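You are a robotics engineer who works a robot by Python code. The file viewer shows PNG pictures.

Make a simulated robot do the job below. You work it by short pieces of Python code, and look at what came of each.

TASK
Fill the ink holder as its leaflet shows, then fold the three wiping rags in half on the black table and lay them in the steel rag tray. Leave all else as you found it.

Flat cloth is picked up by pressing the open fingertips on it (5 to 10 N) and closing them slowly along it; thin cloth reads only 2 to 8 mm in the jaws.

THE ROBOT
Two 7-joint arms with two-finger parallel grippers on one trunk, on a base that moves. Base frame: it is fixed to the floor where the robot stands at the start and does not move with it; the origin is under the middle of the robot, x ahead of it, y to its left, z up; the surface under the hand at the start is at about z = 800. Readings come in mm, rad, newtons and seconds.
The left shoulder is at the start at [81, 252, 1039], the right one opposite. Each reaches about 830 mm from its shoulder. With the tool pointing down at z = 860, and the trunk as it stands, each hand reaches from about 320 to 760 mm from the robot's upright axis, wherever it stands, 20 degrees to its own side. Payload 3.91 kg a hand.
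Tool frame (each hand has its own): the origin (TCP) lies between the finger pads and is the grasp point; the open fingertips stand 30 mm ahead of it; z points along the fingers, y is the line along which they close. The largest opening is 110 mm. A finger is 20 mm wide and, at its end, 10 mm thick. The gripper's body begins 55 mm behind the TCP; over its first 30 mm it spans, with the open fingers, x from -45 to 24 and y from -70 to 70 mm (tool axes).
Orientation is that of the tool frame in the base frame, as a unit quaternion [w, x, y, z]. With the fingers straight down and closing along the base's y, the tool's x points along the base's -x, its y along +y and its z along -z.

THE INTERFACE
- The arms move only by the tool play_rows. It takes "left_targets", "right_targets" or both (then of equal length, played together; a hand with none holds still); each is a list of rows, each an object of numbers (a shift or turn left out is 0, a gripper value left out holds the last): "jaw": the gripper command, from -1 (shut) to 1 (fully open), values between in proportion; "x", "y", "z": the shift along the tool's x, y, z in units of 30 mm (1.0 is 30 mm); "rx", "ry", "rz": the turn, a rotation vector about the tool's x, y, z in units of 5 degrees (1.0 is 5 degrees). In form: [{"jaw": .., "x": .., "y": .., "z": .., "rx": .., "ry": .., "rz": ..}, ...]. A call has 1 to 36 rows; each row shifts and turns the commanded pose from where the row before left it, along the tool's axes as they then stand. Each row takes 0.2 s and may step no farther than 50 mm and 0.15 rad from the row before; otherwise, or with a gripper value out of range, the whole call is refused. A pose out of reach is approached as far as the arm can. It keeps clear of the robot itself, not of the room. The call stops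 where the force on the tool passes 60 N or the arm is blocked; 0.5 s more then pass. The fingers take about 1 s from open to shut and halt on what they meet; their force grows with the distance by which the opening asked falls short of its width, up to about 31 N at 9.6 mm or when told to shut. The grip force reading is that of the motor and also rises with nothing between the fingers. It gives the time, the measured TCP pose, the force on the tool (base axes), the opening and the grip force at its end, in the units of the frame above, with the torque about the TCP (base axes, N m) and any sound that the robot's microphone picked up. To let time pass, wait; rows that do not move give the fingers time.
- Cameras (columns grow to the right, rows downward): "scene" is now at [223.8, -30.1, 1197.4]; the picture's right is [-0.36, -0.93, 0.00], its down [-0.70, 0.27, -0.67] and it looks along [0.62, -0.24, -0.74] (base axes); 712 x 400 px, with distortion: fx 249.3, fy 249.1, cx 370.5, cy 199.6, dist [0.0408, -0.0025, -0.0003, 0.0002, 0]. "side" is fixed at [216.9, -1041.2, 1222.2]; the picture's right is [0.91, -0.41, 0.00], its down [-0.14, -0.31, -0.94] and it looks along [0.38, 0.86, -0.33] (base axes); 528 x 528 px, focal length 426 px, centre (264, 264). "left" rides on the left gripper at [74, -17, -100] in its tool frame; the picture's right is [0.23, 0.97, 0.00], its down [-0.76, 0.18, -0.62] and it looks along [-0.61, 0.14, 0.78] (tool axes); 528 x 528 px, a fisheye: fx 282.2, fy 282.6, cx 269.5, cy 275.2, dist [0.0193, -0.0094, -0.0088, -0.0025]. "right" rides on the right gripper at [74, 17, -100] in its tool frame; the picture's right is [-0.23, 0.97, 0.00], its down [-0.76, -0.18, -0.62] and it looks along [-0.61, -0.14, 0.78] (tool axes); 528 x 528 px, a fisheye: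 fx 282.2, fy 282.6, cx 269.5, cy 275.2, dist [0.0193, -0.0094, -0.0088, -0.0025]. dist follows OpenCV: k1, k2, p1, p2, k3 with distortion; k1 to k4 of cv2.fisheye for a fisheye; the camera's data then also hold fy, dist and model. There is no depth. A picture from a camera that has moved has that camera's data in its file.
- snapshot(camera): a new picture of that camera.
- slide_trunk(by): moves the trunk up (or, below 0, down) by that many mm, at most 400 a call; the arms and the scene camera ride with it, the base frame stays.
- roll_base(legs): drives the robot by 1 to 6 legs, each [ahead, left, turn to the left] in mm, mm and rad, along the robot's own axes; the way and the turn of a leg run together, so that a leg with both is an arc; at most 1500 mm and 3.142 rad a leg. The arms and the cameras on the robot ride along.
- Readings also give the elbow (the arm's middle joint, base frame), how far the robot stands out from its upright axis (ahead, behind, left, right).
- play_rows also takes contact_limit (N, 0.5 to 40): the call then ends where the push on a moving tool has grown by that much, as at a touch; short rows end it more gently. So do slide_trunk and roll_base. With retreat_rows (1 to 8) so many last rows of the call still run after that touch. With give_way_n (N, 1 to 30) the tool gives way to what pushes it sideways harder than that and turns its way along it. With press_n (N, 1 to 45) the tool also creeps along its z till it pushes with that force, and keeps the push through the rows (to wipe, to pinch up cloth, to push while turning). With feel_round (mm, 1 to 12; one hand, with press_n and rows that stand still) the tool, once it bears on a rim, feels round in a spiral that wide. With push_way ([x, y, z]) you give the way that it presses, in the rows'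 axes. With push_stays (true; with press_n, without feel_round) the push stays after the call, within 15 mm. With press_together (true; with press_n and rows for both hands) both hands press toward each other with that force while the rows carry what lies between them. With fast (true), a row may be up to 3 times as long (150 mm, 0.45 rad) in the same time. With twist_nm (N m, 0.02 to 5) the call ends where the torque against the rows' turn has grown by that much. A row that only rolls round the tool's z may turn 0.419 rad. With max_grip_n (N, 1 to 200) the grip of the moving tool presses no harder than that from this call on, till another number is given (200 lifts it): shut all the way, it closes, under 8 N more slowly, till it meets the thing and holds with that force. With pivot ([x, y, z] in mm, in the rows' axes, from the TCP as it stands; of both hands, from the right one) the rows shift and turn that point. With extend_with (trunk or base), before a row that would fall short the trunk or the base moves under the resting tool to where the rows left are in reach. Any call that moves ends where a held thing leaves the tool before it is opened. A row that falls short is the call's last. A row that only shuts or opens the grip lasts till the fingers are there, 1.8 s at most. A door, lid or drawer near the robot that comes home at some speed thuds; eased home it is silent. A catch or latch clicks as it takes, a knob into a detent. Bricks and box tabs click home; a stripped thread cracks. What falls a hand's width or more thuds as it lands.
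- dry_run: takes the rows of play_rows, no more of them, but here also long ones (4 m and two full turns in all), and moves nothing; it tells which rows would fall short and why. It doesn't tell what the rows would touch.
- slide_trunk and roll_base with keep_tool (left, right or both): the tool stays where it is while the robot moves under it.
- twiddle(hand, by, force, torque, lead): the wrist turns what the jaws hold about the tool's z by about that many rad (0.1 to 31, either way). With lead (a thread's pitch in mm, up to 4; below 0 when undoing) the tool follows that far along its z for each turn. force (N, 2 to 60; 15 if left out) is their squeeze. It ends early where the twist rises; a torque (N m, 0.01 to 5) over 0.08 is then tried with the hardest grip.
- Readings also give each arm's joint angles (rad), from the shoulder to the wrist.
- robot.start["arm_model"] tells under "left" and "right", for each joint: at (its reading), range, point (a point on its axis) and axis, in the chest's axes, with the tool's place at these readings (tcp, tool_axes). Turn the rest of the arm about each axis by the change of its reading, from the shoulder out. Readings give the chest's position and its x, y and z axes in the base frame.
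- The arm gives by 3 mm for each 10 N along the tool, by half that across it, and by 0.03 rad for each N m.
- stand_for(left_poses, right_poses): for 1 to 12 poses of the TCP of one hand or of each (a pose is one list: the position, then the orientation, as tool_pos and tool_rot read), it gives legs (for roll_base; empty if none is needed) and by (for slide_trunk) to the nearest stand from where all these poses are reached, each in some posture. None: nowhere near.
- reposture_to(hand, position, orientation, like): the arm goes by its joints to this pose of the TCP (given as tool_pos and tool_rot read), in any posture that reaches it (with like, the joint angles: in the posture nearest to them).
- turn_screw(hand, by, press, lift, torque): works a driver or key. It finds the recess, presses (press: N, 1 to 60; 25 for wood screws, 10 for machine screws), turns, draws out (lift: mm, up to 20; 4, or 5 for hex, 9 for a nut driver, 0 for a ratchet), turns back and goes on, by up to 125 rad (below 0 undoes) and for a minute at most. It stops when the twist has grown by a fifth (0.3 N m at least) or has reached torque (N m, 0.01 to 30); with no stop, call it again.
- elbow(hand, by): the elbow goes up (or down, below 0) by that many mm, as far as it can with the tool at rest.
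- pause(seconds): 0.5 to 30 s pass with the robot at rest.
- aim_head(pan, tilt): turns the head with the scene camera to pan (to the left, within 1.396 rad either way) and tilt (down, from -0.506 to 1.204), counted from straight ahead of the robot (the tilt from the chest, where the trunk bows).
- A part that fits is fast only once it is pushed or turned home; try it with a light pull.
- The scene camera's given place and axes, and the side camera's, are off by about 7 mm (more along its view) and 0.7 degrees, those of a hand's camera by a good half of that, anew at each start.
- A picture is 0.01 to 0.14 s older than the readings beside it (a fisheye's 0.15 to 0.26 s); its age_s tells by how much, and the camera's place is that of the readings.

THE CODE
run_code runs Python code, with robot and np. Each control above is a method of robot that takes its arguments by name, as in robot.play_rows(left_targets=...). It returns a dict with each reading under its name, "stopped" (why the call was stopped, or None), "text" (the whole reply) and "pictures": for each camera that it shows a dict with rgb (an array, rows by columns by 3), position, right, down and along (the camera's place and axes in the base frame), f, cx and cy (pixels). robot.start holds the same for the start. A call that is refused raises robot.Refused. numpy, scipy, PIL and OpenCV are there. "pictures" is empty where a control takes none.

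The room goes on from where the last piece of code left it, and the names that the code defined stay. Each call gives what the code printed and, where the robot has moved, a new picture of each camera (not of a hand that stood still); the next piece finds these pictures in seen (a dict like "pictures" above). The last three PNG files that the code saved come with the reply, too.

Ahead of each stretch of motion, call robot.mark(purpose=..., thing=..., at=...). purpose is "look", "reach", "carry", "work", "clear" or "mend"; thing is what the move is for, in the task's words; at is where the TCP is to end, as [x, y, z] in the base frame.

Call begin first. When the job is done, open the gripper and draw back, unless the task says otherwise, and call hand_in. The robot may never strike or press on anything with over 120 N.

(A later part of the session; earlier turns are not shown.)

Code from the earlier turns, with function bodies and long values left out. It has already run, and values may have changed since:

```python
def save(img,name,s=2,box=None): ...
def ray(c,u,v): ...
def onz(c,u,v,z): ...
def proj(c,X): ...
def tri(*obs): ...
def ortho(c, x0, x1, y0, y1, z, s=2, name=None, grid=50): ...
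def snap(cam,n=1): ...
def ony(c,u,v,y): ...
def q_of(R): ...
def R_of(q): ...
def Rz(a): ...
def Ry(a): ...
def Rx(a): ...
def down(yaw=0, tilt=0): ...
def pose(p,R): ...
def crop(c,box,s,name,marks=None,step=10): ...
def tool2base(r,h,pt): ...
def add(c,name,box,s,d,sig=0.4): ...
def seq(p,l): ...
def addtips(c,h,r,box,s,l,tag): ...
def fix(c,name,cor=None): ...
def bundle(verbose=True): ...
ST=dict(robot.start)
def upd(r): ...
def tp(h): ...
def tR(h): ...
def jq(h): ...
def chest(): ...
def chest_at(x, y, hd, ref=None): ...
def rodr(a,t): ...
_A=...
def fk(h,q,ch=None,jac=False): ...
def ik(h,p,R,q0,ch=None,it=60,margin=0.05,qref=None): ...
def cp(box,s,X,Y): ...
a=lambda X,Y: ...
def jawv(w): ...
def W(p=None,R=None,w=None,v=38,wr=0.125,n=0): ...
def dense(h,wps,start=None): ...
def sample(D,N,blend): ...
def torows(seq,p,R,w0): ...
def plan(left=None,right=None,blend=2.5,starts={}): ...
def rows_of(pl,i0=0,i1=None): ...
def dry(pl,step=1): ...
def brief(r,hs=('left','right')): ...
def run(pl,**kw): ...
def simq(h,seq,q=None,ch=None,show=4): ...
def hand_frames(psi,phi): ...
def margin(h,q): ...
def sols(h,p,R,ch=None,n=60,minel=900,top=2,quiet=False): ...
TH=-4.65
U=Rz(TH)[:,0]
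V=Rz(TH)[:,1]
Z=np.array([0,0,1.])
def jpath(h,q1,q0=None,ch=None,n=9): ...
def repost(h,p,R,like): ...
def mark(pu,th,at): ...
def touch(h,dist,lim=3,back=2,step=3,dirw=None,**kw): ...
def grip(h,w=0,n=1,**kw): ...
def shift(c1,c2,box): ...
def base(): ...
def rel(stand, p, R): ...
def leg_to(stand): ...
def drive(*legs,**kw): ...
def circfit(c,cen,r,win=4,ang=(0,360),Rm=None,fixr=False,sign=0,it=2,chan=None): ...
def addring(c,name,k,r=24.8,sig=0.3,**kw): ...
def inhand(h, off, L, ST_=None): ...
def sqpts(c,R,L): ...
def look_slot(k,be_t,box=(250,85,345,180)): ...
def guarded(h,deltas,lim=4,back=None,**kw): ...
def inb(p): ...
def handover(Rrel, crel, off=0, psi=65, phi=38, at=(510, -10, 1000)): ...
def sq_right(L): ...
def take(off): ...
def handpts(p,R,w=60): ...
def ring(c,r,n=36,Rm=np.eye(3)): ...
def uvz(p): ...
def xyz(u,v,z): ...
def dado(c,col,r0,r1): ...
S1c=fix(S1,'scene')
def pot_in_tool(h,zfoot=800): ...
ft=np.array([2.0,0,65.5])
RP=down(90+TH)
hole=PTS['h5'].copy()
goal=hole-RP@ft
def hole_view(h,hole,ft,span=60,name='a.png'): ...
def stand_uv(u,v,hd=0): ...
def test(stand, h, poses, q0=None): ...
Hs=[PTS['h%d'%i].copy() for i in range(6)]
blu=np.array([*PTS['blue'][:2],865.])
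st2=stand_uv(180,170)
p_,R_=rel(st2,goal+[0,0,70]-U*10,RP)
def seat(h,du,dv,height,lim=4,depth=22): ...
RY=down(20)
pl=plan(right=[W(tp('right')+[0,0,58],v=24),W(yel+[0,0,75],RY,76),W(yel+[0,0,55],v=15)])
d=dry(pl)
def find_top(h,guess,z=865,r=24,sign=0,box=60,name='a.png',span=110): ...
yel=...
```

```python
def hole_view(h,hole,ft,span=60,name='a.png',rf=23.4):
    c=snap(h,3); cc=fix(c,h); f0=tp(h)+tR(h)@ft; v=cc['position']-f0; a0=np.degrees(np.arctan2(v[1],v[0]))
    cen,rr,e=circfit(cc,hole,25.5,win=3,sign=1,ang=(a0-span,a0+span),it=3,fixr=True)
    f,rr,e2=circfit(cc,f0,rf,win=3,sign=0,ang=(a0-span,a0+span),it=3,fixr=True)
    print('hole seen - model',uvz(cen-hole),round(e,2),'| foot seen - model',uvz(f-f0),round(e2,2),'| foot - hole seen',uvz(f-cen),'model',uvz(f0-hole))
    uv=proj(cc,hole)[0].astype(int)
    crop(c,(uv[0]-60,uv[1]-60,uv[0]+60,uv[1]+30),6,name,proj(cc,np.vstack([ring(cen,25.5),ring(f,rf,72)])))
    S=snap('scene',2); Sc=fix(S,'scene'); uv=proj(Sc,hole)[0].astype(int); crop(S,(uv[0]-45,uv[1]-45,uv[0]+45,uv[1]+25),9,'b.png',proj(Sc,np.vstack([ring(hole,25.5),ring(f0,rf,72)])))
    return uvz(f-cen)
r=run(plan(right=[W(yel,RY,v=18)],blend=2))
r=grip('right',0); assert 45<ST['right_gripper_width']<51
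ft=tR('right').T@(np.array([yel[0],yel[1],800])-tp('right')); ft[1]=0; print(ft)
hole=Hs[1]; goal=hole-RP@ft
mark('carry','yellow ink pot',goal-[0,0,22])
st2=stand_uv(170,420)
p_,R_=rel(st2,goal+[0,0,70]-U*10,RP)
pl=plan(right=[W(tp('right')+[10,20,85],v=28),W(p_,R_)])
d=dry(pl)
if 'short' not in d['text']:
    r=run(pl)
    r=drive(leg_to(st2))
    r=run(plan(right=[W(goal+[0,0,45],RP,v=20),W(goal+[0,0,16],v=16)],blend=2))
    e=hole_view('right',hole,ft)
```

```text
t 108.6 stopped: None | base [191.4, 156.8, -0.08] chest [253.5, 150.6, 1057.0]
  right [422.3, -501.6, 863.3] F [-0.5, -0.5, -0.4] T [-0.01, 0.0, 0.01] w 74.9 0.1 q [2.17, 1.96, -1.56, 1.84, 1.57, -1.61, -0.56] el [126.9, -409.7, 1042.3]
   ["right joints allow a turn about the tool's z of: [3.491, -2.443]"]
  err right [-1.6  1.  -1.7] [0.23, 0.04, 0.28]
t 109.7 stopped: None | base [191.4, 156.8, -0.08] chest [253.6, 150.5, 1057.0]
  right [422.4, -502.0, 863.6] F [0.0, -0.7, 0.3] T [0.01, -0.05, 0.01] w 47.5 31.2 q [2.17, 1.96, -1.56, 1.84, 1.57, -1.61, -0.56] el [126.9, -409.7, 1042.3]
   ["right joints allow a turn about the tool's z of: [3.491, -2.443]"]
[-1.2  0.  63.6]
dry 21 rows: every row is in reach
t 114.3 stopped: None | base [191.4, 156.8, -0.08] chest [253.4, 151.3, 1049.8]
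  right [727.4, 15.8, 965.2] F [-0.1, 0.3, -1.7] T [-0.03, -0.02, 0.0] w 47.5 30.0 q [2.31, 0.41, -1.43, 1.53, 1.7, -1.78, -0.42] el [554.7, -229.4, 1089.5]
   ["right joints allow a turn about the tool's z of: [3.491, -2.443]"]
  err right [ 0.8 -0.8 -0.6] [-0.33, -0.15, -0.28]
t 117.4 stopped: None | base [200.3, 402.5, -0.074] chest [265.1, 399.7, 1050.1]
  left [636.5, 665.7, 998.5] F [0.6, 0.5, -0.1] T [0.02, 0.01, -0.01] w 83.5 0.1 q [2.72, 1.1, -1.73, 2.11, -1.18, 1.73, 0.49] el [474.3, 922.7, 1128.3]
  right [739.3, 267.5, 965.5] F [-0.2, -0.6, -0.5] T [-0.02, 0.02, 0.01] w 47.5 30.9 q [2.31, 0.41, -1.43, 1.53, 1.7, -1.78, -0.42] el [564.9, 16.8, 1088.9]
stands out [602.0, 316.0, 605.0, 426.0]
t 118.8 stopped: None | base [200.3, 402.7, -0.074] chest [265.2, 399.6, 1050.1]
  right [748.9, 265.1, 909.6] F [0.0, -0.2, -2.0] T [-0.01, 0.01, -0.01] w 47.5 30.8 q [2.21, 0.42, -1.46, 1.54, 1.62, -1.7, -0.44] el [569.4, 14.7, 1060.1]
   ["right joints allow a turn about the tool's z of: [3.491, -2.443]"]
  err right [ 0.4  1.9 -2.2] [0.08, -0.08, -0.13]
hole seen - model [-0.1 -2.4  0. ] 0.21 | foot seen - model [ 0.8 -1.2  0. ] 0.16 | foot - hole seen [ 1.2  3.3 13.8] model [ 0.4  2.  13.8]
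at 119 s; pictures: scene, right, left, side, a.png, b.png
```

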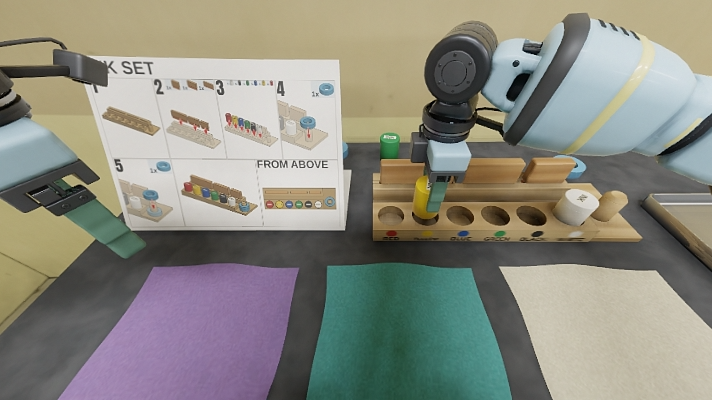

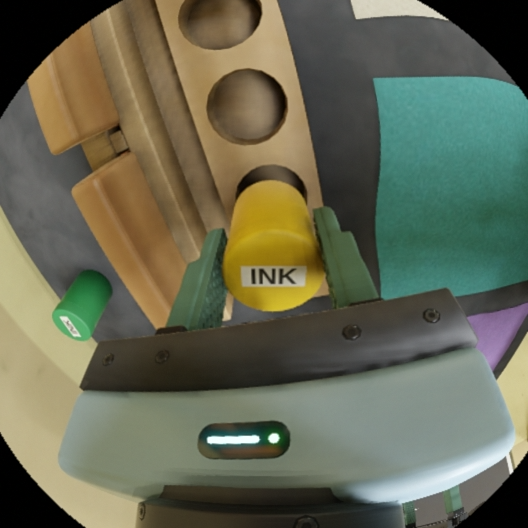

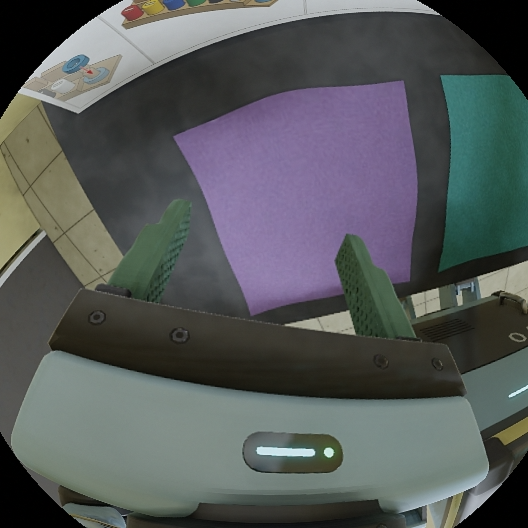

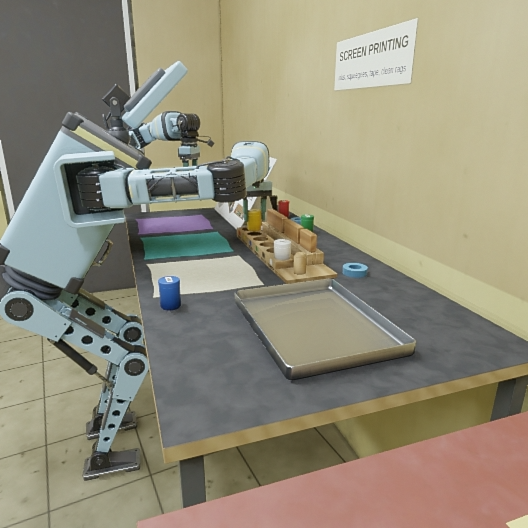

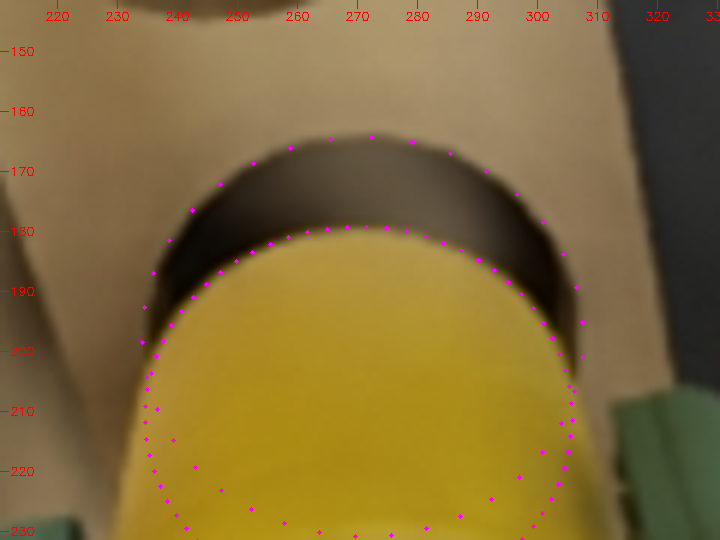

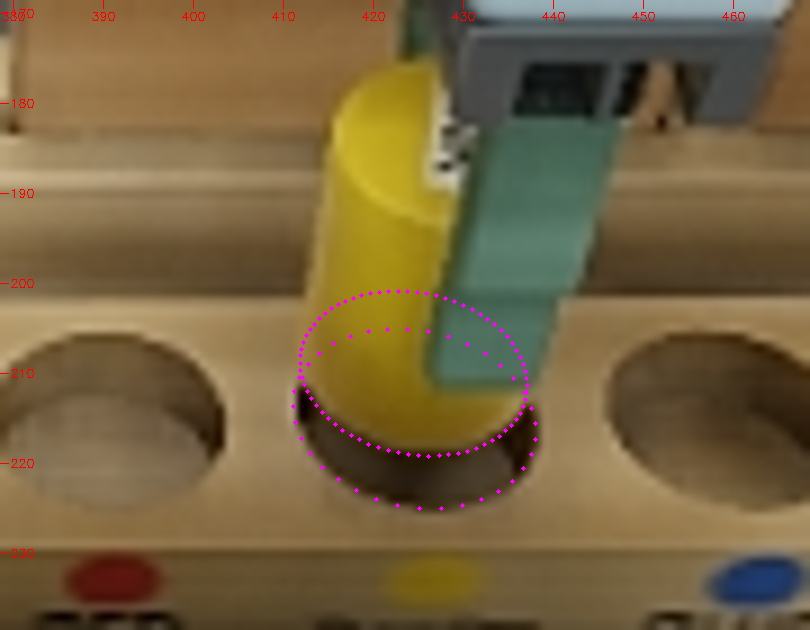

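```python
r=seat('right',-1.1,-2.9,13.8)
fz=(tp('right')+tR('right')@ft)[2]; print('foot z',fz)
if fz<815:
    mark('clear','yellow ink pot',tp('right')+[0,0,55])
    r=grip('right',68)
    mark('reach','blue ink pot',blu)
    RY=down(35)
    pl=plan(right=[W(tp('right')+[0,0,58],v=24),W(blu+[40,10,75],RY,76),W(blu+[0,0,55],v=20)])
    simq('right',pl['right']); d=dry(pl)
    if 'short' not in d['text']:
        r=run(pl); blu=find_top('right',blu)
```

```text
t 121.6 stopped: stopped in row 11 (right hand): the force on the tool changed by as much as was asked; the commanded pose now lies on the row's line, as far along as the tool got | base [200.3, 402.7, -0.074] chest [264.9, 399.6, 1050.6]
  right [747.3, 259.4, 876.5] F [-0.3, 0.1, 0.1] T [-0.02, 0.07, 0.02] w 47.5 30.8 q [2.17, 0.44, -1.5, 1.56, 1.58, -1.64, -0.44] el [566.7, 10.9, 1044.4]
   ["right joints allow a turn about the tool's z of: [3.316, -2.443]", "stopped in row 11 (right hand): the force on the tool changed by as much as was asked; the commanded pose now lies on the row's line, as far along as the tool got"]
foot z 812.9058360332331
t 122.2 stopped: None | base [200.3, 402.7, -0.074] chest [265.0, 399.6, 1050.6]
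  right [747.3, 259.3, 876.4] F [-0.4, -0.4, 0.4] T [0.0, -0.03, -0.01] w 68.0 0.1 q [2.17, 0.44, -1.5, 1.56, 1.58, -1.64, -0.44] el [566.7, 10.9, 1044.4]
   ["right joints allow a turn about the tool's z of: [3.316, -2.443]"]
right maxerr 0.3 min margin 0.13 end q [2.31, 2.17, -1.39, 2.32, 1.72, -1.85, -0.52] elbow [  79.5 -131.6 1019.6]
dry 21 rows: every row is in reach
t 126.9 stopped: None | base [200.3, 402.7, -0.074] chest [266.0, 399.9, 1050.4]
  right [373.7, -132.5, 920.3] F [1.2, -0.7, 0.2] T [-0.03, 0.02, 0.01] w 75.8 0.0 q [2.03, 2.21, -1.25, 2.33, 1.78, -1.68, -0.55] el [68.0, -124.3, 1070.7]
   ["right joints allow a turn about the tool's z of: [3.84, -2.443]"]
  err right [-0.9  2.3  0.3] [-0.11, -0.03, 0.17]
top [ 372.7 -133.3  865. ] moved [-2.   1.6  0. ] fit 0.1
at 127 s; pictures: scene, right, side, a.png
```

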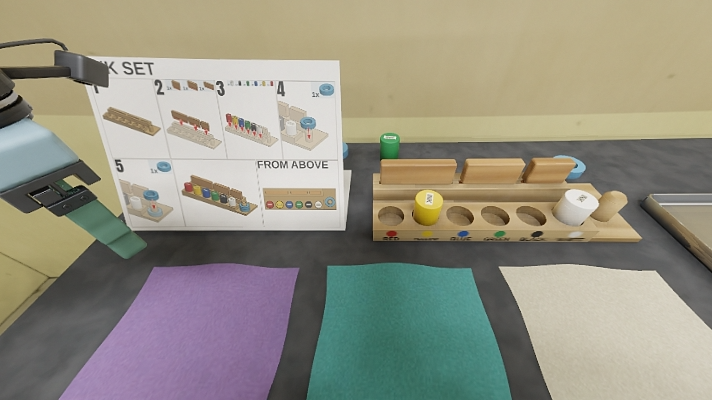

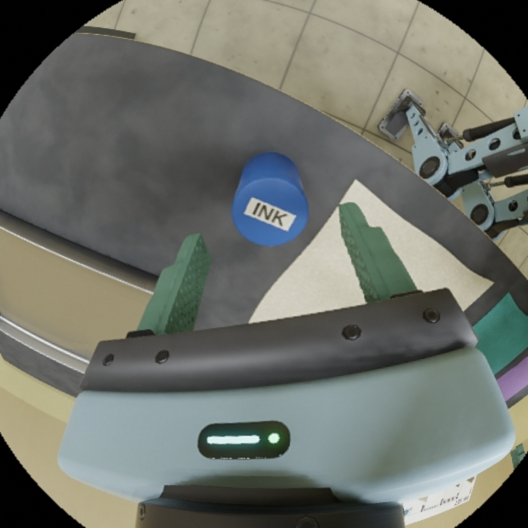

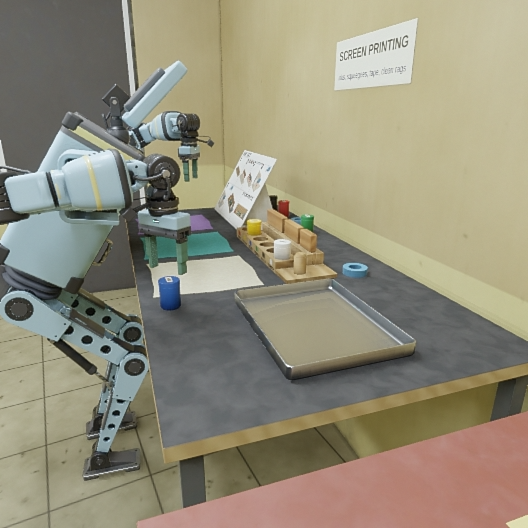

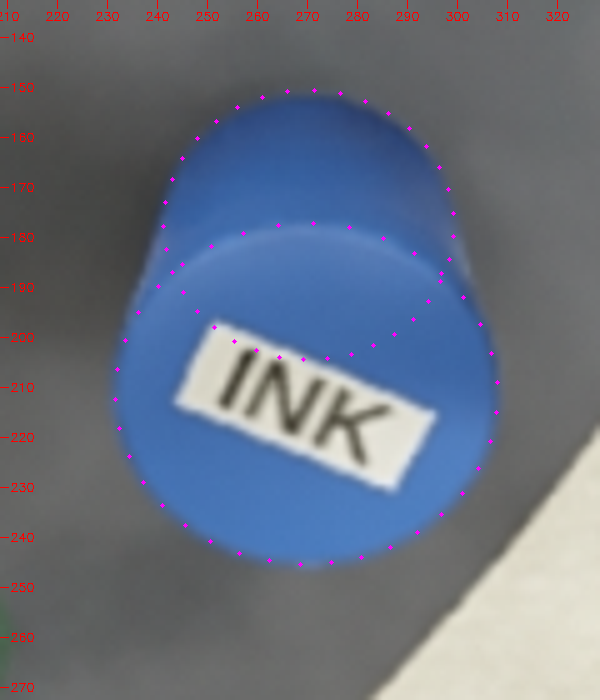

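```python
r=run(plan(right=[W(blu,RY,v=18)],blend=2))
r=grip('right',0); assert 45<ST['right_gripper_width']<51
ft=tR('right').T@(np.array([blu[0],blu[1],800])-tp('right')); ft[1]=0; print(ft)
hole=Hs[2]; goal=hole-RP@ft-V*1.5-U*0.7
mark('carry','blue ink pot',goal-[0,0,22])
pl=plan(right=[W(tp('right')+[35,5,70],v=28),W(goal+[-50,-45,55],RP),W(goal+[-2,-3,48],v=22),W(goal+[0,0,16],v=14),W(n=1)])
d=dry(pl)
if 'short' not in d['text']:
    r=run(pl)
    e=hole_view('right',hole,ft)
```

```text
t 128.4 stopped: None | base [200.3, 402.7, -0.074] chest [266.1, 399.8, 1048.3]
  right [370.9, -134.8, 864.2] F [0.2, -0.3, 0.5] T [0.03, -0.03, 0.03] w 75.8 0.1 q [2.02, 2.23, -1.44, 2.35, 1.64, -1.52, -0.56] el [65.6, -120.5, 1067.2]
   ["right joints allow a turn about the tool's z of: [3.491, -2.443]"]
  err right [-1.8 -1.5 -0.8] [-0.14, 0.07, 0.02]
t 129.5 stopped: None | base [200.3, 402.7, -0.074] chest [266.1, 399.8, 1048.4]
  right [371.0, -134.9, 864.4] F [0.8, -0.4, 0.1] T [0.04, 0.0, 0.03] w 47.8 30.8 q [2.02, 2.23, -1.44, 2.35, 1.64, -1.52, -0.56] el [63.2, -120.2, 1066.0]
   ["right joints allow a turn about the tool's z of: [3.491, -2.443]"]
[-2.5  0.  64.4]
dry 23 rows: every row is in reach
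t 134.3 stopped: None | base [200.3, 402.7, -0.074] chest [266.1, 399.8, 1048.7]
  right [742.8, 195.9, 913.9] F [-0.9, 0.2, -1.2] T [-0.03, 0.03, 0.01] w 47.8 30.5 q [2.17, 0.59, -1.4, 1.61, 1.6, -1.75, -0.54] el [542.5, -34.0, 1048.4]
   ["right joints allow a turn about the tool's z of: [3.491, -2.443]"]
  err right [0.4 1.4 1.3] [0.09, 0.24, -0.13]
hole seen - model [-1.5 -2.8  0. ] 0.19 | foot seen - model [-0.7 -4.   0. ] 0.14 | foot - hole seen [ 0.2 -1.3 17.3] model [-0.6 -0.  17.3]
at 134 s; pictures: scene, right, side, a.png, b.png
```

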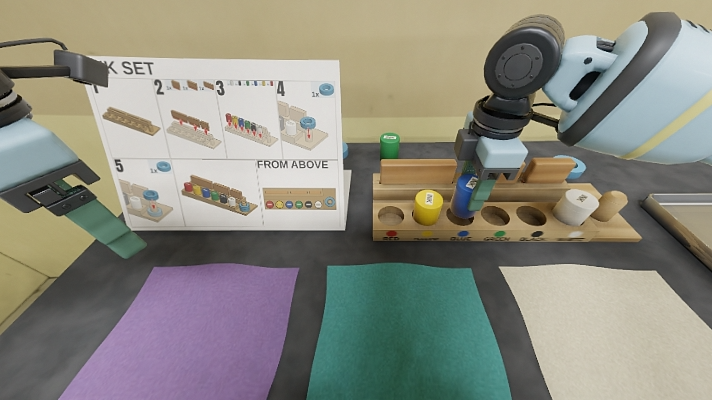

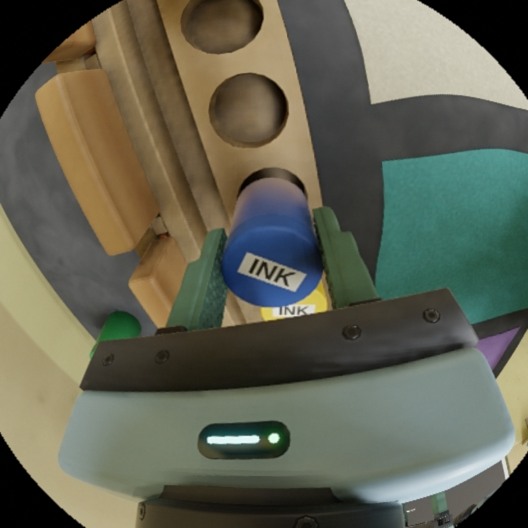

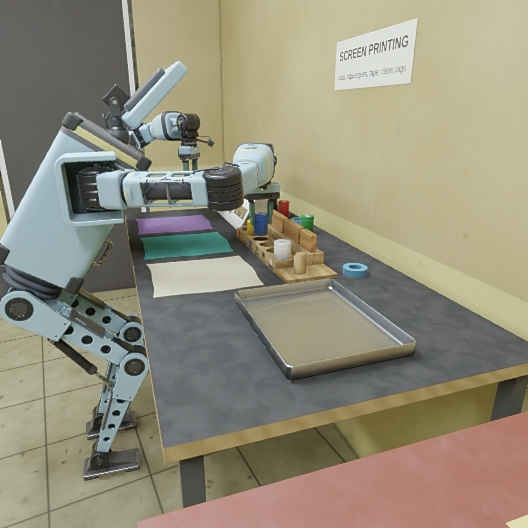

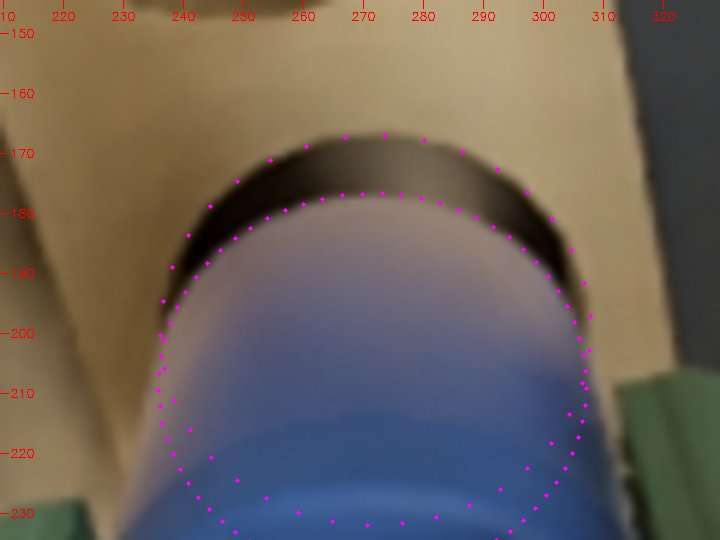

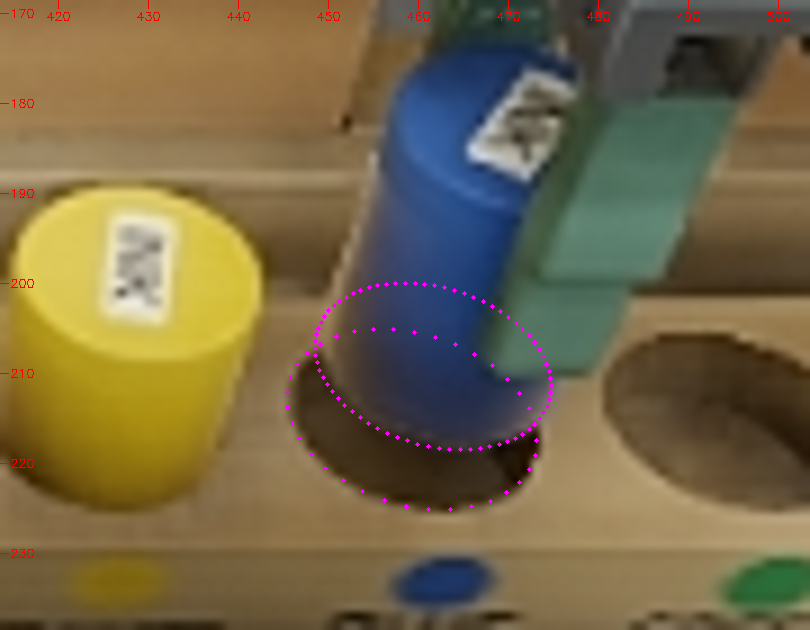

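```python
r=seat('right',-0.2,1.8,17.3)
fz=(tp('right')+tR('right')@ft)[2]; print('foot z',fz)
if fz<815:
    mark('clear','blue ink pot',tp('right')+[0,0,55])
    r=grip('right',68)
S13=snap('scene',3); S13c=fix(S13,'scene')
crop(S13,(80,50,360,240),6,'a.png')
```

```text
t 137.1 stopped: stopped in row 11 (right hand): the force on the tool changed by as much as was asked; the commanded pose now lies on the row's line, as far along as the tool got | base [200.3, 402.7, -0.074] chest [265.2, 400.8, 1049.5]
  right [743.3, 197.9, 876.6] F [-0.1, -0.5, -0.1] T [-0.03, -0.01, 0.01] w 47.8 30.9 q [2.12, 0.59, -1.44, 1.62, 1.55, -1.68, -0.53] el [541.4, -35.0, 1030.3]
   ["right joints allow a turn about the tool's z of: [3.491, -2.443]", "stopped in row 11 (right hand): the force on the tool changed by as much as was asked; the commanded pose now lies on the row's line, as far along as the tool got"]
foot z 812.2065416713392
t 137.7 stopped: None | base [200.3, 402.7, -0.074] chest [265.2, 400.8, 1049.5]
  right [743.3, 197.9, 876.6] F [0.0, -0.2, -0.5] T [-0.03, -0.02, -0.01] w 67.8 0.0 q [2.12, 0.59, -1.44, 1.62, 1.55, -1.68, -0.53] el [541.4, -35.0, 1030.3]
   ["right joints allow a turn about the tool's z of: [3.491, -2.443]"]
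at 138 s; pictures: scene, right, side, a.png
```

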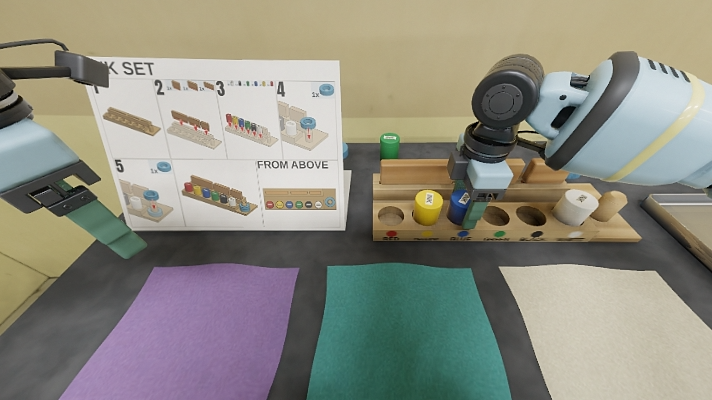

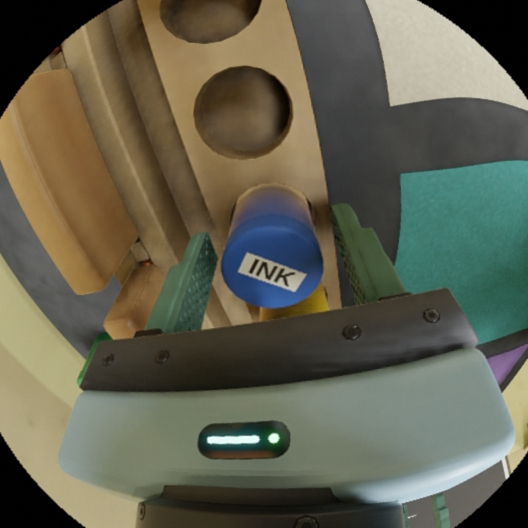

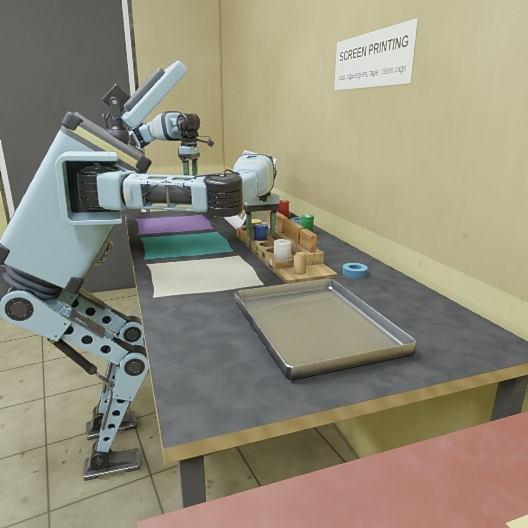

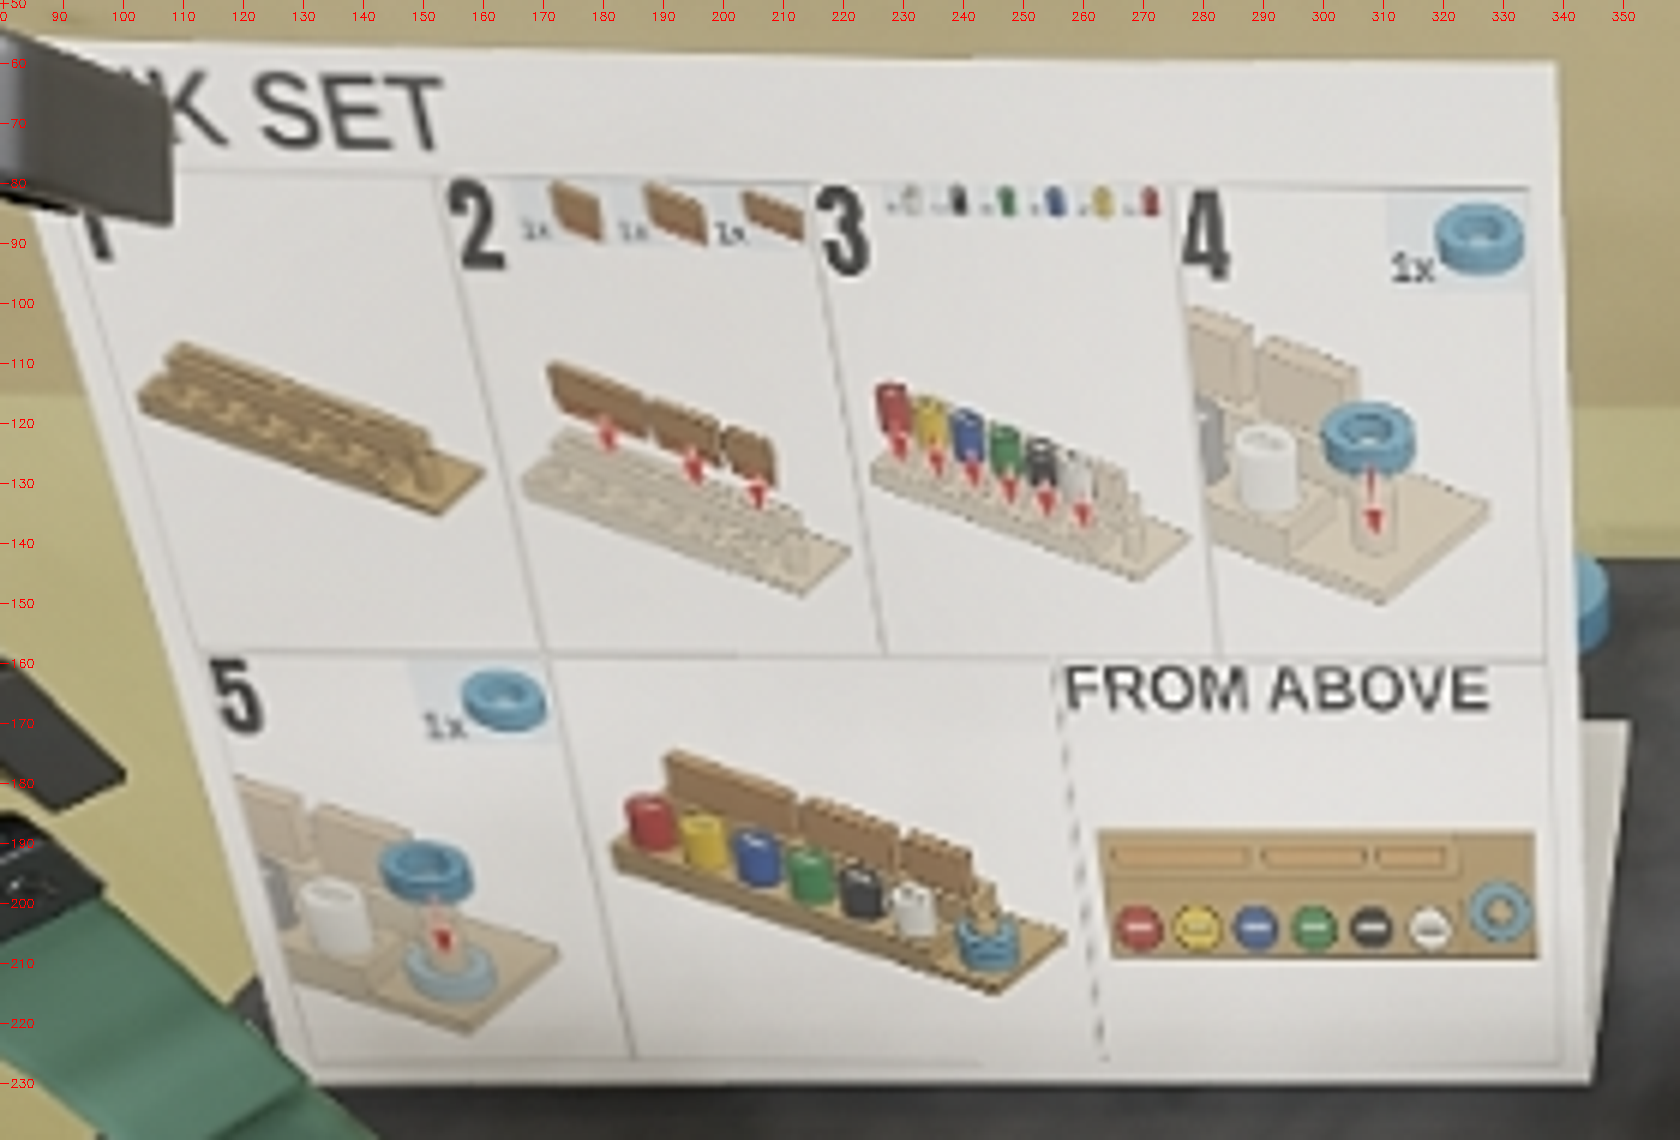

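```python
MT=np.stack([U,V,Z])  # world -> table frame
def sd_box(Pt,lo,hi):
    lo=np.array(lo,float);hi=np.array(hi,float); q=np.maximum(lo-Pt,Pt-hi); return np.linalg.norm(np.maximum(q,0),axis=1)+np.minimum(q.max(1),0)
def sd_sheet(Pt,a,b,v0,v1):
    a=np.array(a,float);b=np.array(b,float); p=Pt[:,[0,2]]-a; t=np.clip(p@(b-a)/((b-a)@(b-a)),0,1); d=np.linalg.norm(p-t[:,None]*(b-a),axis=1)
    return np.hypot(d,np.maximum(0,np.maximum(v0-Pt[:,1],Pt[:,1]-v1)))
def sd_cyl(Pt,u,v,r,z1):
    a=np.hypot(Pt[:,0]-u,Pt[:,1]-v)-r; b=Pt[:,2]-z1; return np.hypot(np.maximum(a,0),np.maximum(b,0))+np.minimum(np.maximum(a,b),0)
ENV=dict(wall=lambda P:1050-P[:,0],door=lambda P:2020-P[:,1],table=lambda P:sd_box(P,(314,-546,765),(1030,940,800)),
 leaf=lambda P:sd_sheet(P,(713,800),(863,1063),478,903),strut=lambda P:sd_sheet(P,(893,800),(820,985),560,822),
 squee=lambda P:sd_box(P,(795,25,800),(824,412,898)),pots=lambda P:sd_box(P,(700,35,800),(749,349,876)),block=lambda P:sd_box(P,(690,20,800),(837,426,844)),peg=lambda P:sd_cyl(P,737,-16,15,872))
def body(h,q,ch,w=76):
    p,R,pts=fk(h,q,ch); s,e,wr=pts[1],pts[3],pts[5]; L=[]
    for t in(0,.25,.5,.75): L.append((s+(e-s)*t,68,'upper'))
    L.append((e,85,'elbow'))
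    for t,r in((.25,55),(.45,70),(.6,78),(.72,74),(.87,52),(1,55)): L.append((e+(wr-e)*t,r,'fore'))
    T=lambda *a:p+R@np.array(a,float)
    L+=[(T(0,0,-150),48,'wrist'),(T(0,0,-125),48,'wrist'),(T(82,17 if h=='right' else -17,-110),26,'cam')]
    for x in(-40,19):
        for y in(-57,0,57):
            for z in(-60,-105): L.append((T(x,y,z),6,'body'))
    for sg in(-1,1):
        for z in(25,0,-25,-50): L.append((T(0,sg*(w/2+7),z),9,'finger'))
    return np.array([l[0] for l in L]),np.array([l[1] for l in L]),[l[2] for l in L]
def clear(h,q,ch,w=76,skip=(),env=None):
    Pw,r,n=body(h,q,ch,w); Pt=Pw@MT.T; out={}
    for k,f in (env or ENV).items():
        d=f(Pt)-r
        for i in range(len(d)):
            if (k,n[i]) in skip: continue
            if d[i]<out.get((k,n[i]),1e9): out[(k,n[i])]=d[i]
    return out
def worst(o,n=3): return [(k[0]+'/'+k[1],int(v)) for k,v in sorted(o.items(),key=lambda t:t[1])[:n]]
def toolR(head,tilt,top=True):  # heading in the table frame, camera on top or below
    R=down(head+TH,tilt); return R@Rz(180) if top else R
def swivels(h,p,R,ch,q0,offs=(-.6,-.3,0,.3,.6)):
    q,e=ik(h,p,R,q0,ch); res=[]
    if e>1: return []
    for o in offs:
        qq=q.copy()
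        for k in range(int(abs(o)/.05+.5)):
            J=fk(h,qq,ch,True)[3]; n=np.linalg.svd(J)[2][-1]; n*=np.sign(n[2]); qq,e2=ik(h,p,R,qq+n*.05*np.sign(o)/abs(n[2]),ch)
        res.append(qq)
    return res
black=xyz(966,803,800); red=xyz(969.7,673.7,800)
def potgrip(c,R,zg=45): return np.array([c[0],c[1],800+zg])-R[:,2]*18
for hd,ub,vb in[(-45,465,1260),(-45,520,1230),(-60,480,1300),(-60,540,1300),(-70,520,1340),(-30,520,1150)]:
    st=stand_uv(ub,vb,hd); ch=chest_at(*st); print('stand',hd,ub,vb,'shoulder',uvz(fk('left',jq('left'),ch)[2][1]).round())
    for nm,c,R in(('black',black,toolR(-68,60)),('red',red,toolR(-80,65))):
        p=potgrip(c,R); qs=swivels('left',p,R,ch,np.array([2.1,.4,-1.3,1.2,-1.4,.6,.3]),(-.5,0,.5))
        for q in qs: print('  ',nm,np.round(q,2).tolist(),uvz(fk('left',q,ch)[2][3]).round(),worst(clear('left',q,ch)))
```

```text
stand -45 465 1260 shoulder [ 701. 1380. 1039.]
   black [2.37, 0.38, -2.13, 1.72, -2.74, 0.73, 1.75] [ 994. 1227. 1090.] [('wall/elbow', -28), ('wall/fore', 25), ('wall/finger', 31)]
   black [2.0, 0.49, -1.63, 1.72, -2.71, 0.89, 1.26] [1007. 1256.  988.] [('wall/elbow', -42), ('wall/fore', 15), ('wall/finger', 31)]
   black [1.62, 0.42, -1.13, 1.72, -2.77, 1.04, 0.84] [ 975. 1263.  888.] [('wall/elbow', -9), ('wall/finger', 31), ('strut/finger', 31)]
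   red [2.21, 0.09, -2.07, 1.07, -2.63, 0.27, 1.48] [ 941. 1148. 1043.] [('strut/body', 14), ('wall/elbow', 24), ('wall/finger', 25)]
   red [1.97, 0.16, -1.58, 1.07, -2.44, 0.43, 0.81] [ 948. 1165.  975.] [('strut/body', 14), ('wall/elbow', 16), ('wall/finger', 25)]
   red [1.71, 0.09, -1.08, 1.07, -2.51, 0.61, 0.36] [ 922. 1167.  908.] [('strut/body', 14), ('wall/finger', 25), ('wall/body', 29)]
stand -45 520 1230 shoulder [ 756. 1350. 1039.]
   black [2.39, 0.37, -2.13, 1.92, -2.79, 0.92, 1.85] [1047. 1196. 1098.] [('wall/elbow', -81), ('wall/fore', -14), ('wall/upper', 7)]
   black [1.97, 0.49, -1.63, 1.92, -2.79, 1.07, 1.36] [1062. 1230.  980.] [('wall/elbow', -97), ('wall/fore', -26), ('wall/upper', -3)]
   black [1.82, 0.49, -1.46, 1.92, -2.81, 1.12, 1.21] [1054. 1236.  941.] [('wall/elbow', -89), ('wall/fore', -20), ('wall/upper', 2)]
   red [2.24, 0.16, -2.03, 1.37, -2.81, 0.49, 1.65] [1010. 1134. 1053.] [('wall/elbow', -45), ('wall/fore', 2), ('strut/body', 14)]
   red [1.91, 0.23, -1.54, 1.37, -2.69, 0.63, 1.03] [1016. 1156.  960.] [('wall/elbow', -51), ('wall/fore', -1), ('strut/body', 14)]
   red [1.59, 0.14, -1.04, 1.37, -2.73, 0.78, 0.53] [ 974. 1160.  873.] [('wall/elbow', -9), ('strut/body', 14), ('wall/fore', 20)]
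stand -60 480 1300 shoulder [ 739. 1355. 1039.]
   black [2.38, 0.66, -2.14, 1.88, -2.78, 0.89, 1.76] [1037. 1210. 1085.] [('wall/elbow', -71), ('wall/fore', -7), ('wall/upper', 19)]
   black [2.0, 0.76, -1.64, 1.88, -2.77, 1.0, 1.39] [1048. 1236.  996.] [('wall/elbow', -83), ('wall/fore', -15), ('wall/upper', 11)]
   black [1.61, 0.71, -1.14, 1.88, -2.81, 1.11, 1.05] [1028. 1248.  910.] [('wall/elbow', -62), ('wall/fore', 0), ('wall/upper', 26)]
   red [2.23, 0.43, -2.03, 1.31, -2.78, 0.44, 1.59] [ 995. 1140. 1048.] [('wall/elbow', -29), ('wall/fore', 11), ('strut/body', 14)]
   red [1.94, 0.49, -1.54, 1.31, -2.65, 0.56, 1.05] [1001. 1159.  974.] [('wall/elbow', -36), ('wall/fore', 7), ('strut/body', 14)]
   red [1.65, 0.41, -1.04, 1.31, -2.66, 0.7, 0.61] [ 975. 1164.  900.] [('wall/elbow', -10), ('strut/body', 14), ('wall/fore', 19)]
stand -60 540 1300 shoulder [ 799. 1355. 1039.]
   black [2.4, 0.54, -2.15, 1.96, -2.76, 1.04, 1.87] [1076. 1177. 1094.] [('wall/elbow', -111), ('wall/fore', -36), ('wall/upper', -25)]
   black [1.99, 0.66, -1.65, 1.96, -2.81, 1.17, 1.47] [1094. 1205.  991.] [('wall/elbow', -128), ('wall/fore', -50), ('wall/upper', -38)]
   black [1.98, 0.66, -1.63, 1.96, -2.81, 1.17, 1.46] [1094. 1206.  988.] [('wall/elbow', -128), ('wall/fore', -49), ('wall/upper', -38)]
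   red [2.24, 0.36, -2.04, 1.42, -2.81, 0.59, 1.68] [1040. 1124. 1053.] [('wall/elbow', -75), ('wall/fore', -19), ('wall/upper', 1)]
   red [1.93, 0.43, -1.54, 1.42, -2.77, 0.7, 1.18] [1049. 1145.  968.] [('wall/elbow', -83), ('wall/fore', -25), ('wall/upper', -4)]
   red [1.62, 0.35, -1.04, 1.42, -2.8, 0.82, 0.73] [1017. 1154.  886.] [('wall/elbow', -52), ('wall/fore', -2), ('strut/body', 14)]
stand -70 520 1340 shoulder [ 785. 1349. 1039.]
   black [2.39, 0.78, -2.16, 1.96, -2.78, 1.02, 1.81] [1073. 1186. 1083.] [('wall/elbow', -108), ('wall/fore', -34), ('wall/upper', -19)]
   black [2.0, 0.87, -1.66, 1.96, -2.8, 1.13, 1.49] [1086. 1210. 1000.] [('wall/elbow', -120), ('wall/fore', -44), ('wall/upper', -28)]
   black [1.91, 0.87, -1.54, 1.96, -2.81, 1.15, 1.42] [1085. 1214.  981.] [('wall/elbow', -119), ('wall/fore', -43), ('wall/upper', -27)]
   red [2.24, 0.58, -2.03, 1.42, -2.81, 0.57, 1.64] [1035. 1128. 1049.] [('wall/elbow', -69), ('wall/fore', -15), ('wall/upper', 9)]
   red [1.94, 0.63, -1.55, 1.42, -2.75, 0.67, 1.21] [1043. 1146.  978.] [('wall/elbow', -77), ('wall/fore', -21), ('wall/upper', 3)]
   red [1.63, 0.56, -1.05, 1.42, -2.76, 0.78, 0.81] [1021. 1155.  904.] [('wall/elbow', -55), ('wall/fore', -4), ('strut/body', 14)]
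stand -30 520 1150 shoulder [ 717. 1327. 1039.]
   black [2.35, 0.25, -2.05, 1.94, -2.81, 0.85, 1.76] [1027. 1214. 1088.] [('wall/elbow', -62), ('wall/fore', 0), ('wall/finger', 30)]
   black [1.94, 0.36, -1.62, 1.94, -2.77, 1.01, 1.25] [1033. 1247.  968.] [('wall/elbow', -68), ('wall/fore', -4), ('wall/upper', 27)]
   black [1.55, 0.3, -1.21, 1.94, -2.81, 1.14, 0.83] [ 990. 1252.  863.] [('wall/elbow', -25), ('wall/fore', 27), ('wall/finger', 30)]
   red [2.22, 0.01, -1.98, 1.4, -2.81, 0.44, 1.58] [ 994. 1140. 1047.] [('wall/elbow', -28), ('wall/fore', 11), ('strut/body', 14)]
   red [1.89, 0.08, -1.55, 1.4, -2.63, 0.59, 0.91] [ 994. 1162.  953.] [('wall/elbow', -29), ('wall/fore', 11), ('strut/body', 14)]
   red [1.53, -0.03, -1.05, 1.4, -2.65, 0.8, 0.34] [ 939. 1158.  856.] [('strut/body', 14), ('wall/finger', 25), ('wall/elbow', 25)]
at 138 s; pictures: none, as the robot has not moved
```

```python
import time
def best_for(h,c,ch,q0,heads,tilts,zg=45,skip=()):
    best=None
    for hd in heads:
        for tl in tilts:
            R=toolR(hd,tl); p=potgrip(c,R,zg); q,e=ik(h,p,R,q0,ch,it=30)
            if e>1 or q[3]<0.55: continue
            o=clear(h,q,ch,70); sc=min(v+(15 if k[1] in('finger','body') else 0) for k,v in o.items())
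            if best is None or sc>best[0]: best=(sc,hd,tl,q,worst(o))
    return best
t0=time.time()
qn=np.array([2.1,.3,-1.6,1.2,.5,-.7,-2.0])
for hd in(-45,):
  for us in(520,580,640,700):
    for vs in(1230,1290,1350,1410):
        off=Rz(hd)@[82,252,0]; st=stand_uv(us-off[0],vs-off[1],hd); ch=chest_at(*st)
        b=best_for('left',black,ch,qn,(-45,-60,-72),(45,60)); r_=best_for('left',red,ch,qn,(-72,-80,-87),(55,65,72))
        print(us,vs,'| black',b and (int(b[0]),b[1],b[2],b[4][:2]),'| red',r_ and (int(r_[0]),r_[1],r_[2],round(r_[3][3],2),r_[4][:3]))
print(time.time()-t0)
```

```text
520 1230 | black (47, -72, 60, [('table/finger', 32), ('wall/finger', 33)]) | red (34, -87, 72, np.float64(1.06), [('strut/body', 19), ('wall/body', 20), ('table/body', 25)])
520 1290 | black (47, -72, 60, [('table/finger', 32), ('wall/finger', 33)]) | red (24, -87, 72, np.float64(0.71), [('strut/body', 19), ('wall/body', 21), ('leaf/fore', 24)])
520 1350 | black (47, -72, 60, [('table/finger', 32), ('wall/finger', 33)]) | red None
520 1410 | black (47, -72, 60, [('table/finger', 32), ('wall/finger', 33)]) | red None
580 1230 | black (47, -72, 60, [('table/finger', 32), ('wall/finger', 33)]) | red (33, -87, 65, np.float64(1.34), [('wall/body', 20), ('strut/body', 23), ('wall/finger', 29)])
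580 1290 | black (47, -72, 60, [('table/finger', 32), ('wall/finger', 33)]) | red (34, -87, 72, np.float64(1.08), [('strut/body', 19), ('wall/body', 20), ('table/body', 25)])
580 1350 | black (47, -72, 60, [('table/finger', 32), ('wall/finger', 33)]) | red (34, -87, 72, np.float64(0.66), [('strut/body', 19), ('wall/body', 21), ('table/body', 25)])
580 1410 | black (47, -72, 60, [('table/finger', 32), ('wall/finger', 33)]) | red None
640 1230 | black (-4, -72, 60, [('wall/elbow', -4), ('table/finger', 32)]) | red (7, -72, 72, np.float64(1.67), [('strut/body', -5), ('wall/elbow', 7), ('strut/fore', 12)])
640 1290 | black (-2, -60, 45, [('wall/elbow', -2), ('leaf/fore', 11)]) | red (25, -80, 55, np.float64(1.31), [('strut/body', 19), ('wall/elbow', 25), ('wall/body', 27)])
640 1350 | black (11, -60, 45, [('leaf/fore', 11), ('wall/elbow', 13)]) | red (35, -87, 65, np.float64(0.98), [('wall/body', 20), ('strut/body', 23), ('wall/finger', 29)])
640 1410 | black (32, -72, 45, [('table/finger', 31), ('wall/elbow', 32)]) | red (23, -80, 72, np.float64(0.58), [('strut/body', 8), ('table/body', 25), ('wall/finger', 28)])
700 1230 | black (-58, -45, 60, [('wall/elbow', -58), ('leaf/fore', -10)]) | red (-47, -72, 72, np.float64(1.81), [('wall/elbow', -47), ('strut/body', -5), ('wall/fore', 8)])
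700 1290 | black (-45, -45, 60, [('wall/elbow', -45), ('leaf/fore', -10)]) | red (-27, -72, 55, np.float64(1.5), [('wall/elbow', -27), ('strut/body', 9), ('wall/fore', 21)])
700 1350 | black (-24, -45, 45, [('wall/elbow', -24), ('leaf/fore', -20)]) | red (8, -72, 55, np.float64(1.19), [('wall/elbow', 8), ('strut/body', 9), ('leaf/fore', 26)])
700 1410 | black (-10, -45, 60, [('leaf/fore', -10), ('strut/body', 3)]) | red (35, -87, 65, np.float64(0.77), [('wall/body', 20), ('strut/body', 23), ('wall/finger', 29)])
0.5952661037445068
at 138 s; pictures: none, as the robot has not moved
```

```python
print('leg foot',uvz(onz(S1c,640/2.5,858/2.5,0)),uvz(onz(S1c,630/2.5,860/2.5,0)))
def simpath(h,wps,start,q,ch,w=70,skip=(),every=3,env=None,tag=''):
    pl=plan(**{h:wps},starts={h:start}); rg=_A[h]['rg']; tot={}; mm=9; me=0; qs=[]
    for i,(p,R,_) in enumerate(pl[h]):
        q,e=ik(h,p,R,q,ch); me=max(me,e); qs.append(q)
        for k,v in clear(h,q,ch,w,skip,env).items(): tot[k]=min(tot.get(k,1e9),v)
    qs=np.array(qs); mg=np.minimum(qs-rg[:,0],rg[:,1]-qs).min(0)
    print(tag,len(qs),'err',round(me,1),'margins',np.round(mg,2).tolist(),'q',np.round(q,2).tolist(),'el',uvz(fk(h,q,ch)[2][3]).round(),worst(tot,5))
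    return q,(p,R,w),pl[h]
stE=stand_uv(321,1265,-60); chE=chest_at(*stE)
RK=toolR(-72,60); RR_=toolR(-86,66)
P0=xyz(860,1030,935)
p_,R_=rel(stE,P0,RK); print(uvz(p_))
q,s,_=simpath('left',[W(p_,R_,76)],(tp('left'),tR('left'),84),jq('left'),chest(),tag='pre')
q0E=q.copy()
pk=potgrip(black,RK); hd=lambda a:xyz(np.cos(np.radians(a)),np.sin(np.radians(a)),0)
q,s,_=simpath('left',[W(pk-hd(-72)*90+Z*25),W(pk-hd(-72)*50+Z*3,v=15),W(pk,v=15)],(P0,RK,76),q,chE,tag='to black')
spot=xyz(410,875,800); RSp=toolR(-150,60); ps=potgrip(spot,RSp)
def viaW(wu,wv,head,z,tilt=60):
    R=toolR(head,tilt); wv_=xyz(wu,wv,0)+R[:,2]*190; wv_[2]=z; return W(wv_,R)
out=[W(pk+Z*22,v=15),W(pk+Z*35-hd(-72)*120),viaW(885,1140,-105,900),viaW(790,1085,-140,900),W(ps+Z*35+hd(30)*40,RSp),W(ps)]
q,s,seq=simpath('left',out,s,q,chE,tag='to spot')
pot=np.array([p+R[:,2]*18 for p,R,w in seq])@MT.T; print('pot-leaf',(np.minimum(ENV['leaf'](pot),ENV['leaf'](pot-[0,0,40]))-24).min().round())
pr=potgrip(red,RR_)
back=[W(ps-hd(-150)*70+Z*25),viaW(790,1085,-140,900),viaW(895,1130,-100,900),W(pr-hd(-86)*200+Z*30,RR_),W(pr-hd(-86)*80+Z*8),W(pr)]
q,s,_=simpath('left',back,s,q,chE,tag='to red')
q,s,_=simpath('left',[W(pr+Z*20),W(pr-hd(-86)*240+Z*30),W(P0,RK)],s,q,chE,tag='out')
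def dryat(stand,h,wps):
    w2=[W(*rel(stand,k['p'],k['R']),v=75,wr=.28) for k in wps]; pl=plan(**{h:w2},blend=1); return dry(pl)
def fillR(wps,R):
    o=[]
    for k in wps: R=R if k['R'] is None else k['R']; o.append(W(k['p'],R))
    return o
dryat(stE,'left',fillR([W(P0),W(pk)]+out,RK))
dryat(stE,'right',fillR([W(spot+Z*150),W(spot+Z*65)],down(-60+TH+80)))
```

```text
leg foot [348.2 886.1   0. ] [334.9 897.4   0. ]
[637.5 770.3 935. ]
pre 12 err 5.3 margins [0.25, 0.91, 0.73, 0.05, 0.51, 0.3, 2.08] q [2.34, 1.66, -1.78, 2.46, -2.35, 0.76, 0.92] el [ 246. 1007. 1032.] [('leaf/finger', 87), ('table/finger', 112), ('table/body', 124), ('table/wrist', 150), ('strut/finger', 152)]
to black 14 err 0.3 margins [0.63, 0.92, 0.69, 0.05, 0.28, 1.24, 1.86] q [2.18, 0.98, -1.88, 1.61, -2.51, 0.45, 1.11] el [ 911. 1271. 1035.] [('strut/finger', 27), ('table/finger', 32), ('wall/finger', 33), ('strut/body', 35), ('wall/body', 41)]
to spot 24 err 0.2 margins [0.28, 0.53, 0.2, 0.19, 0.35, 1.45, 1.9] q [2.64, 0.12, -2.36, 2.12, -1.01, -0.34, -0.33] el [ 750. 1067. 1175.] [('leaf/finger', 29), ('table/finger', 32), ('wall/finger', 33), ('strut/finger', 35), ('strut/body', 37)]
pot-leaf 40.0
to red 24 err 0.3 margins [0.3, 0.55, 0.05, 0.19, 0.82, 1.53, 1.91] q [2.32, 0.44, -2.52, 0.91, -2.04, -0.27, 1.09] el [ 843. 1116. 1067.] [('strut/body', 19), ('wall/body', 21), ('leaf/fore', 23), ('leaf/finger', 25), ('wall/finger', 28)]
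out 14 err 4.3 margins [0.53, 0.85, 0.05, 0.05, 0.47, 1.24, 1.91] q [2.4, 1.67, -1.83, 2.46, -2.35, 0.76, 0.91] el [ 869. 1489. 1031.] [('wall/body', 22), ('leaf/fore', 22), ('strut/body', 23), ('wall/finger', 29), ('wall/fore', 38)]
dry 19 rows: every row is in reach
dry 5 rows: every row is in reach
at 138 s; pictures: scene, side
```

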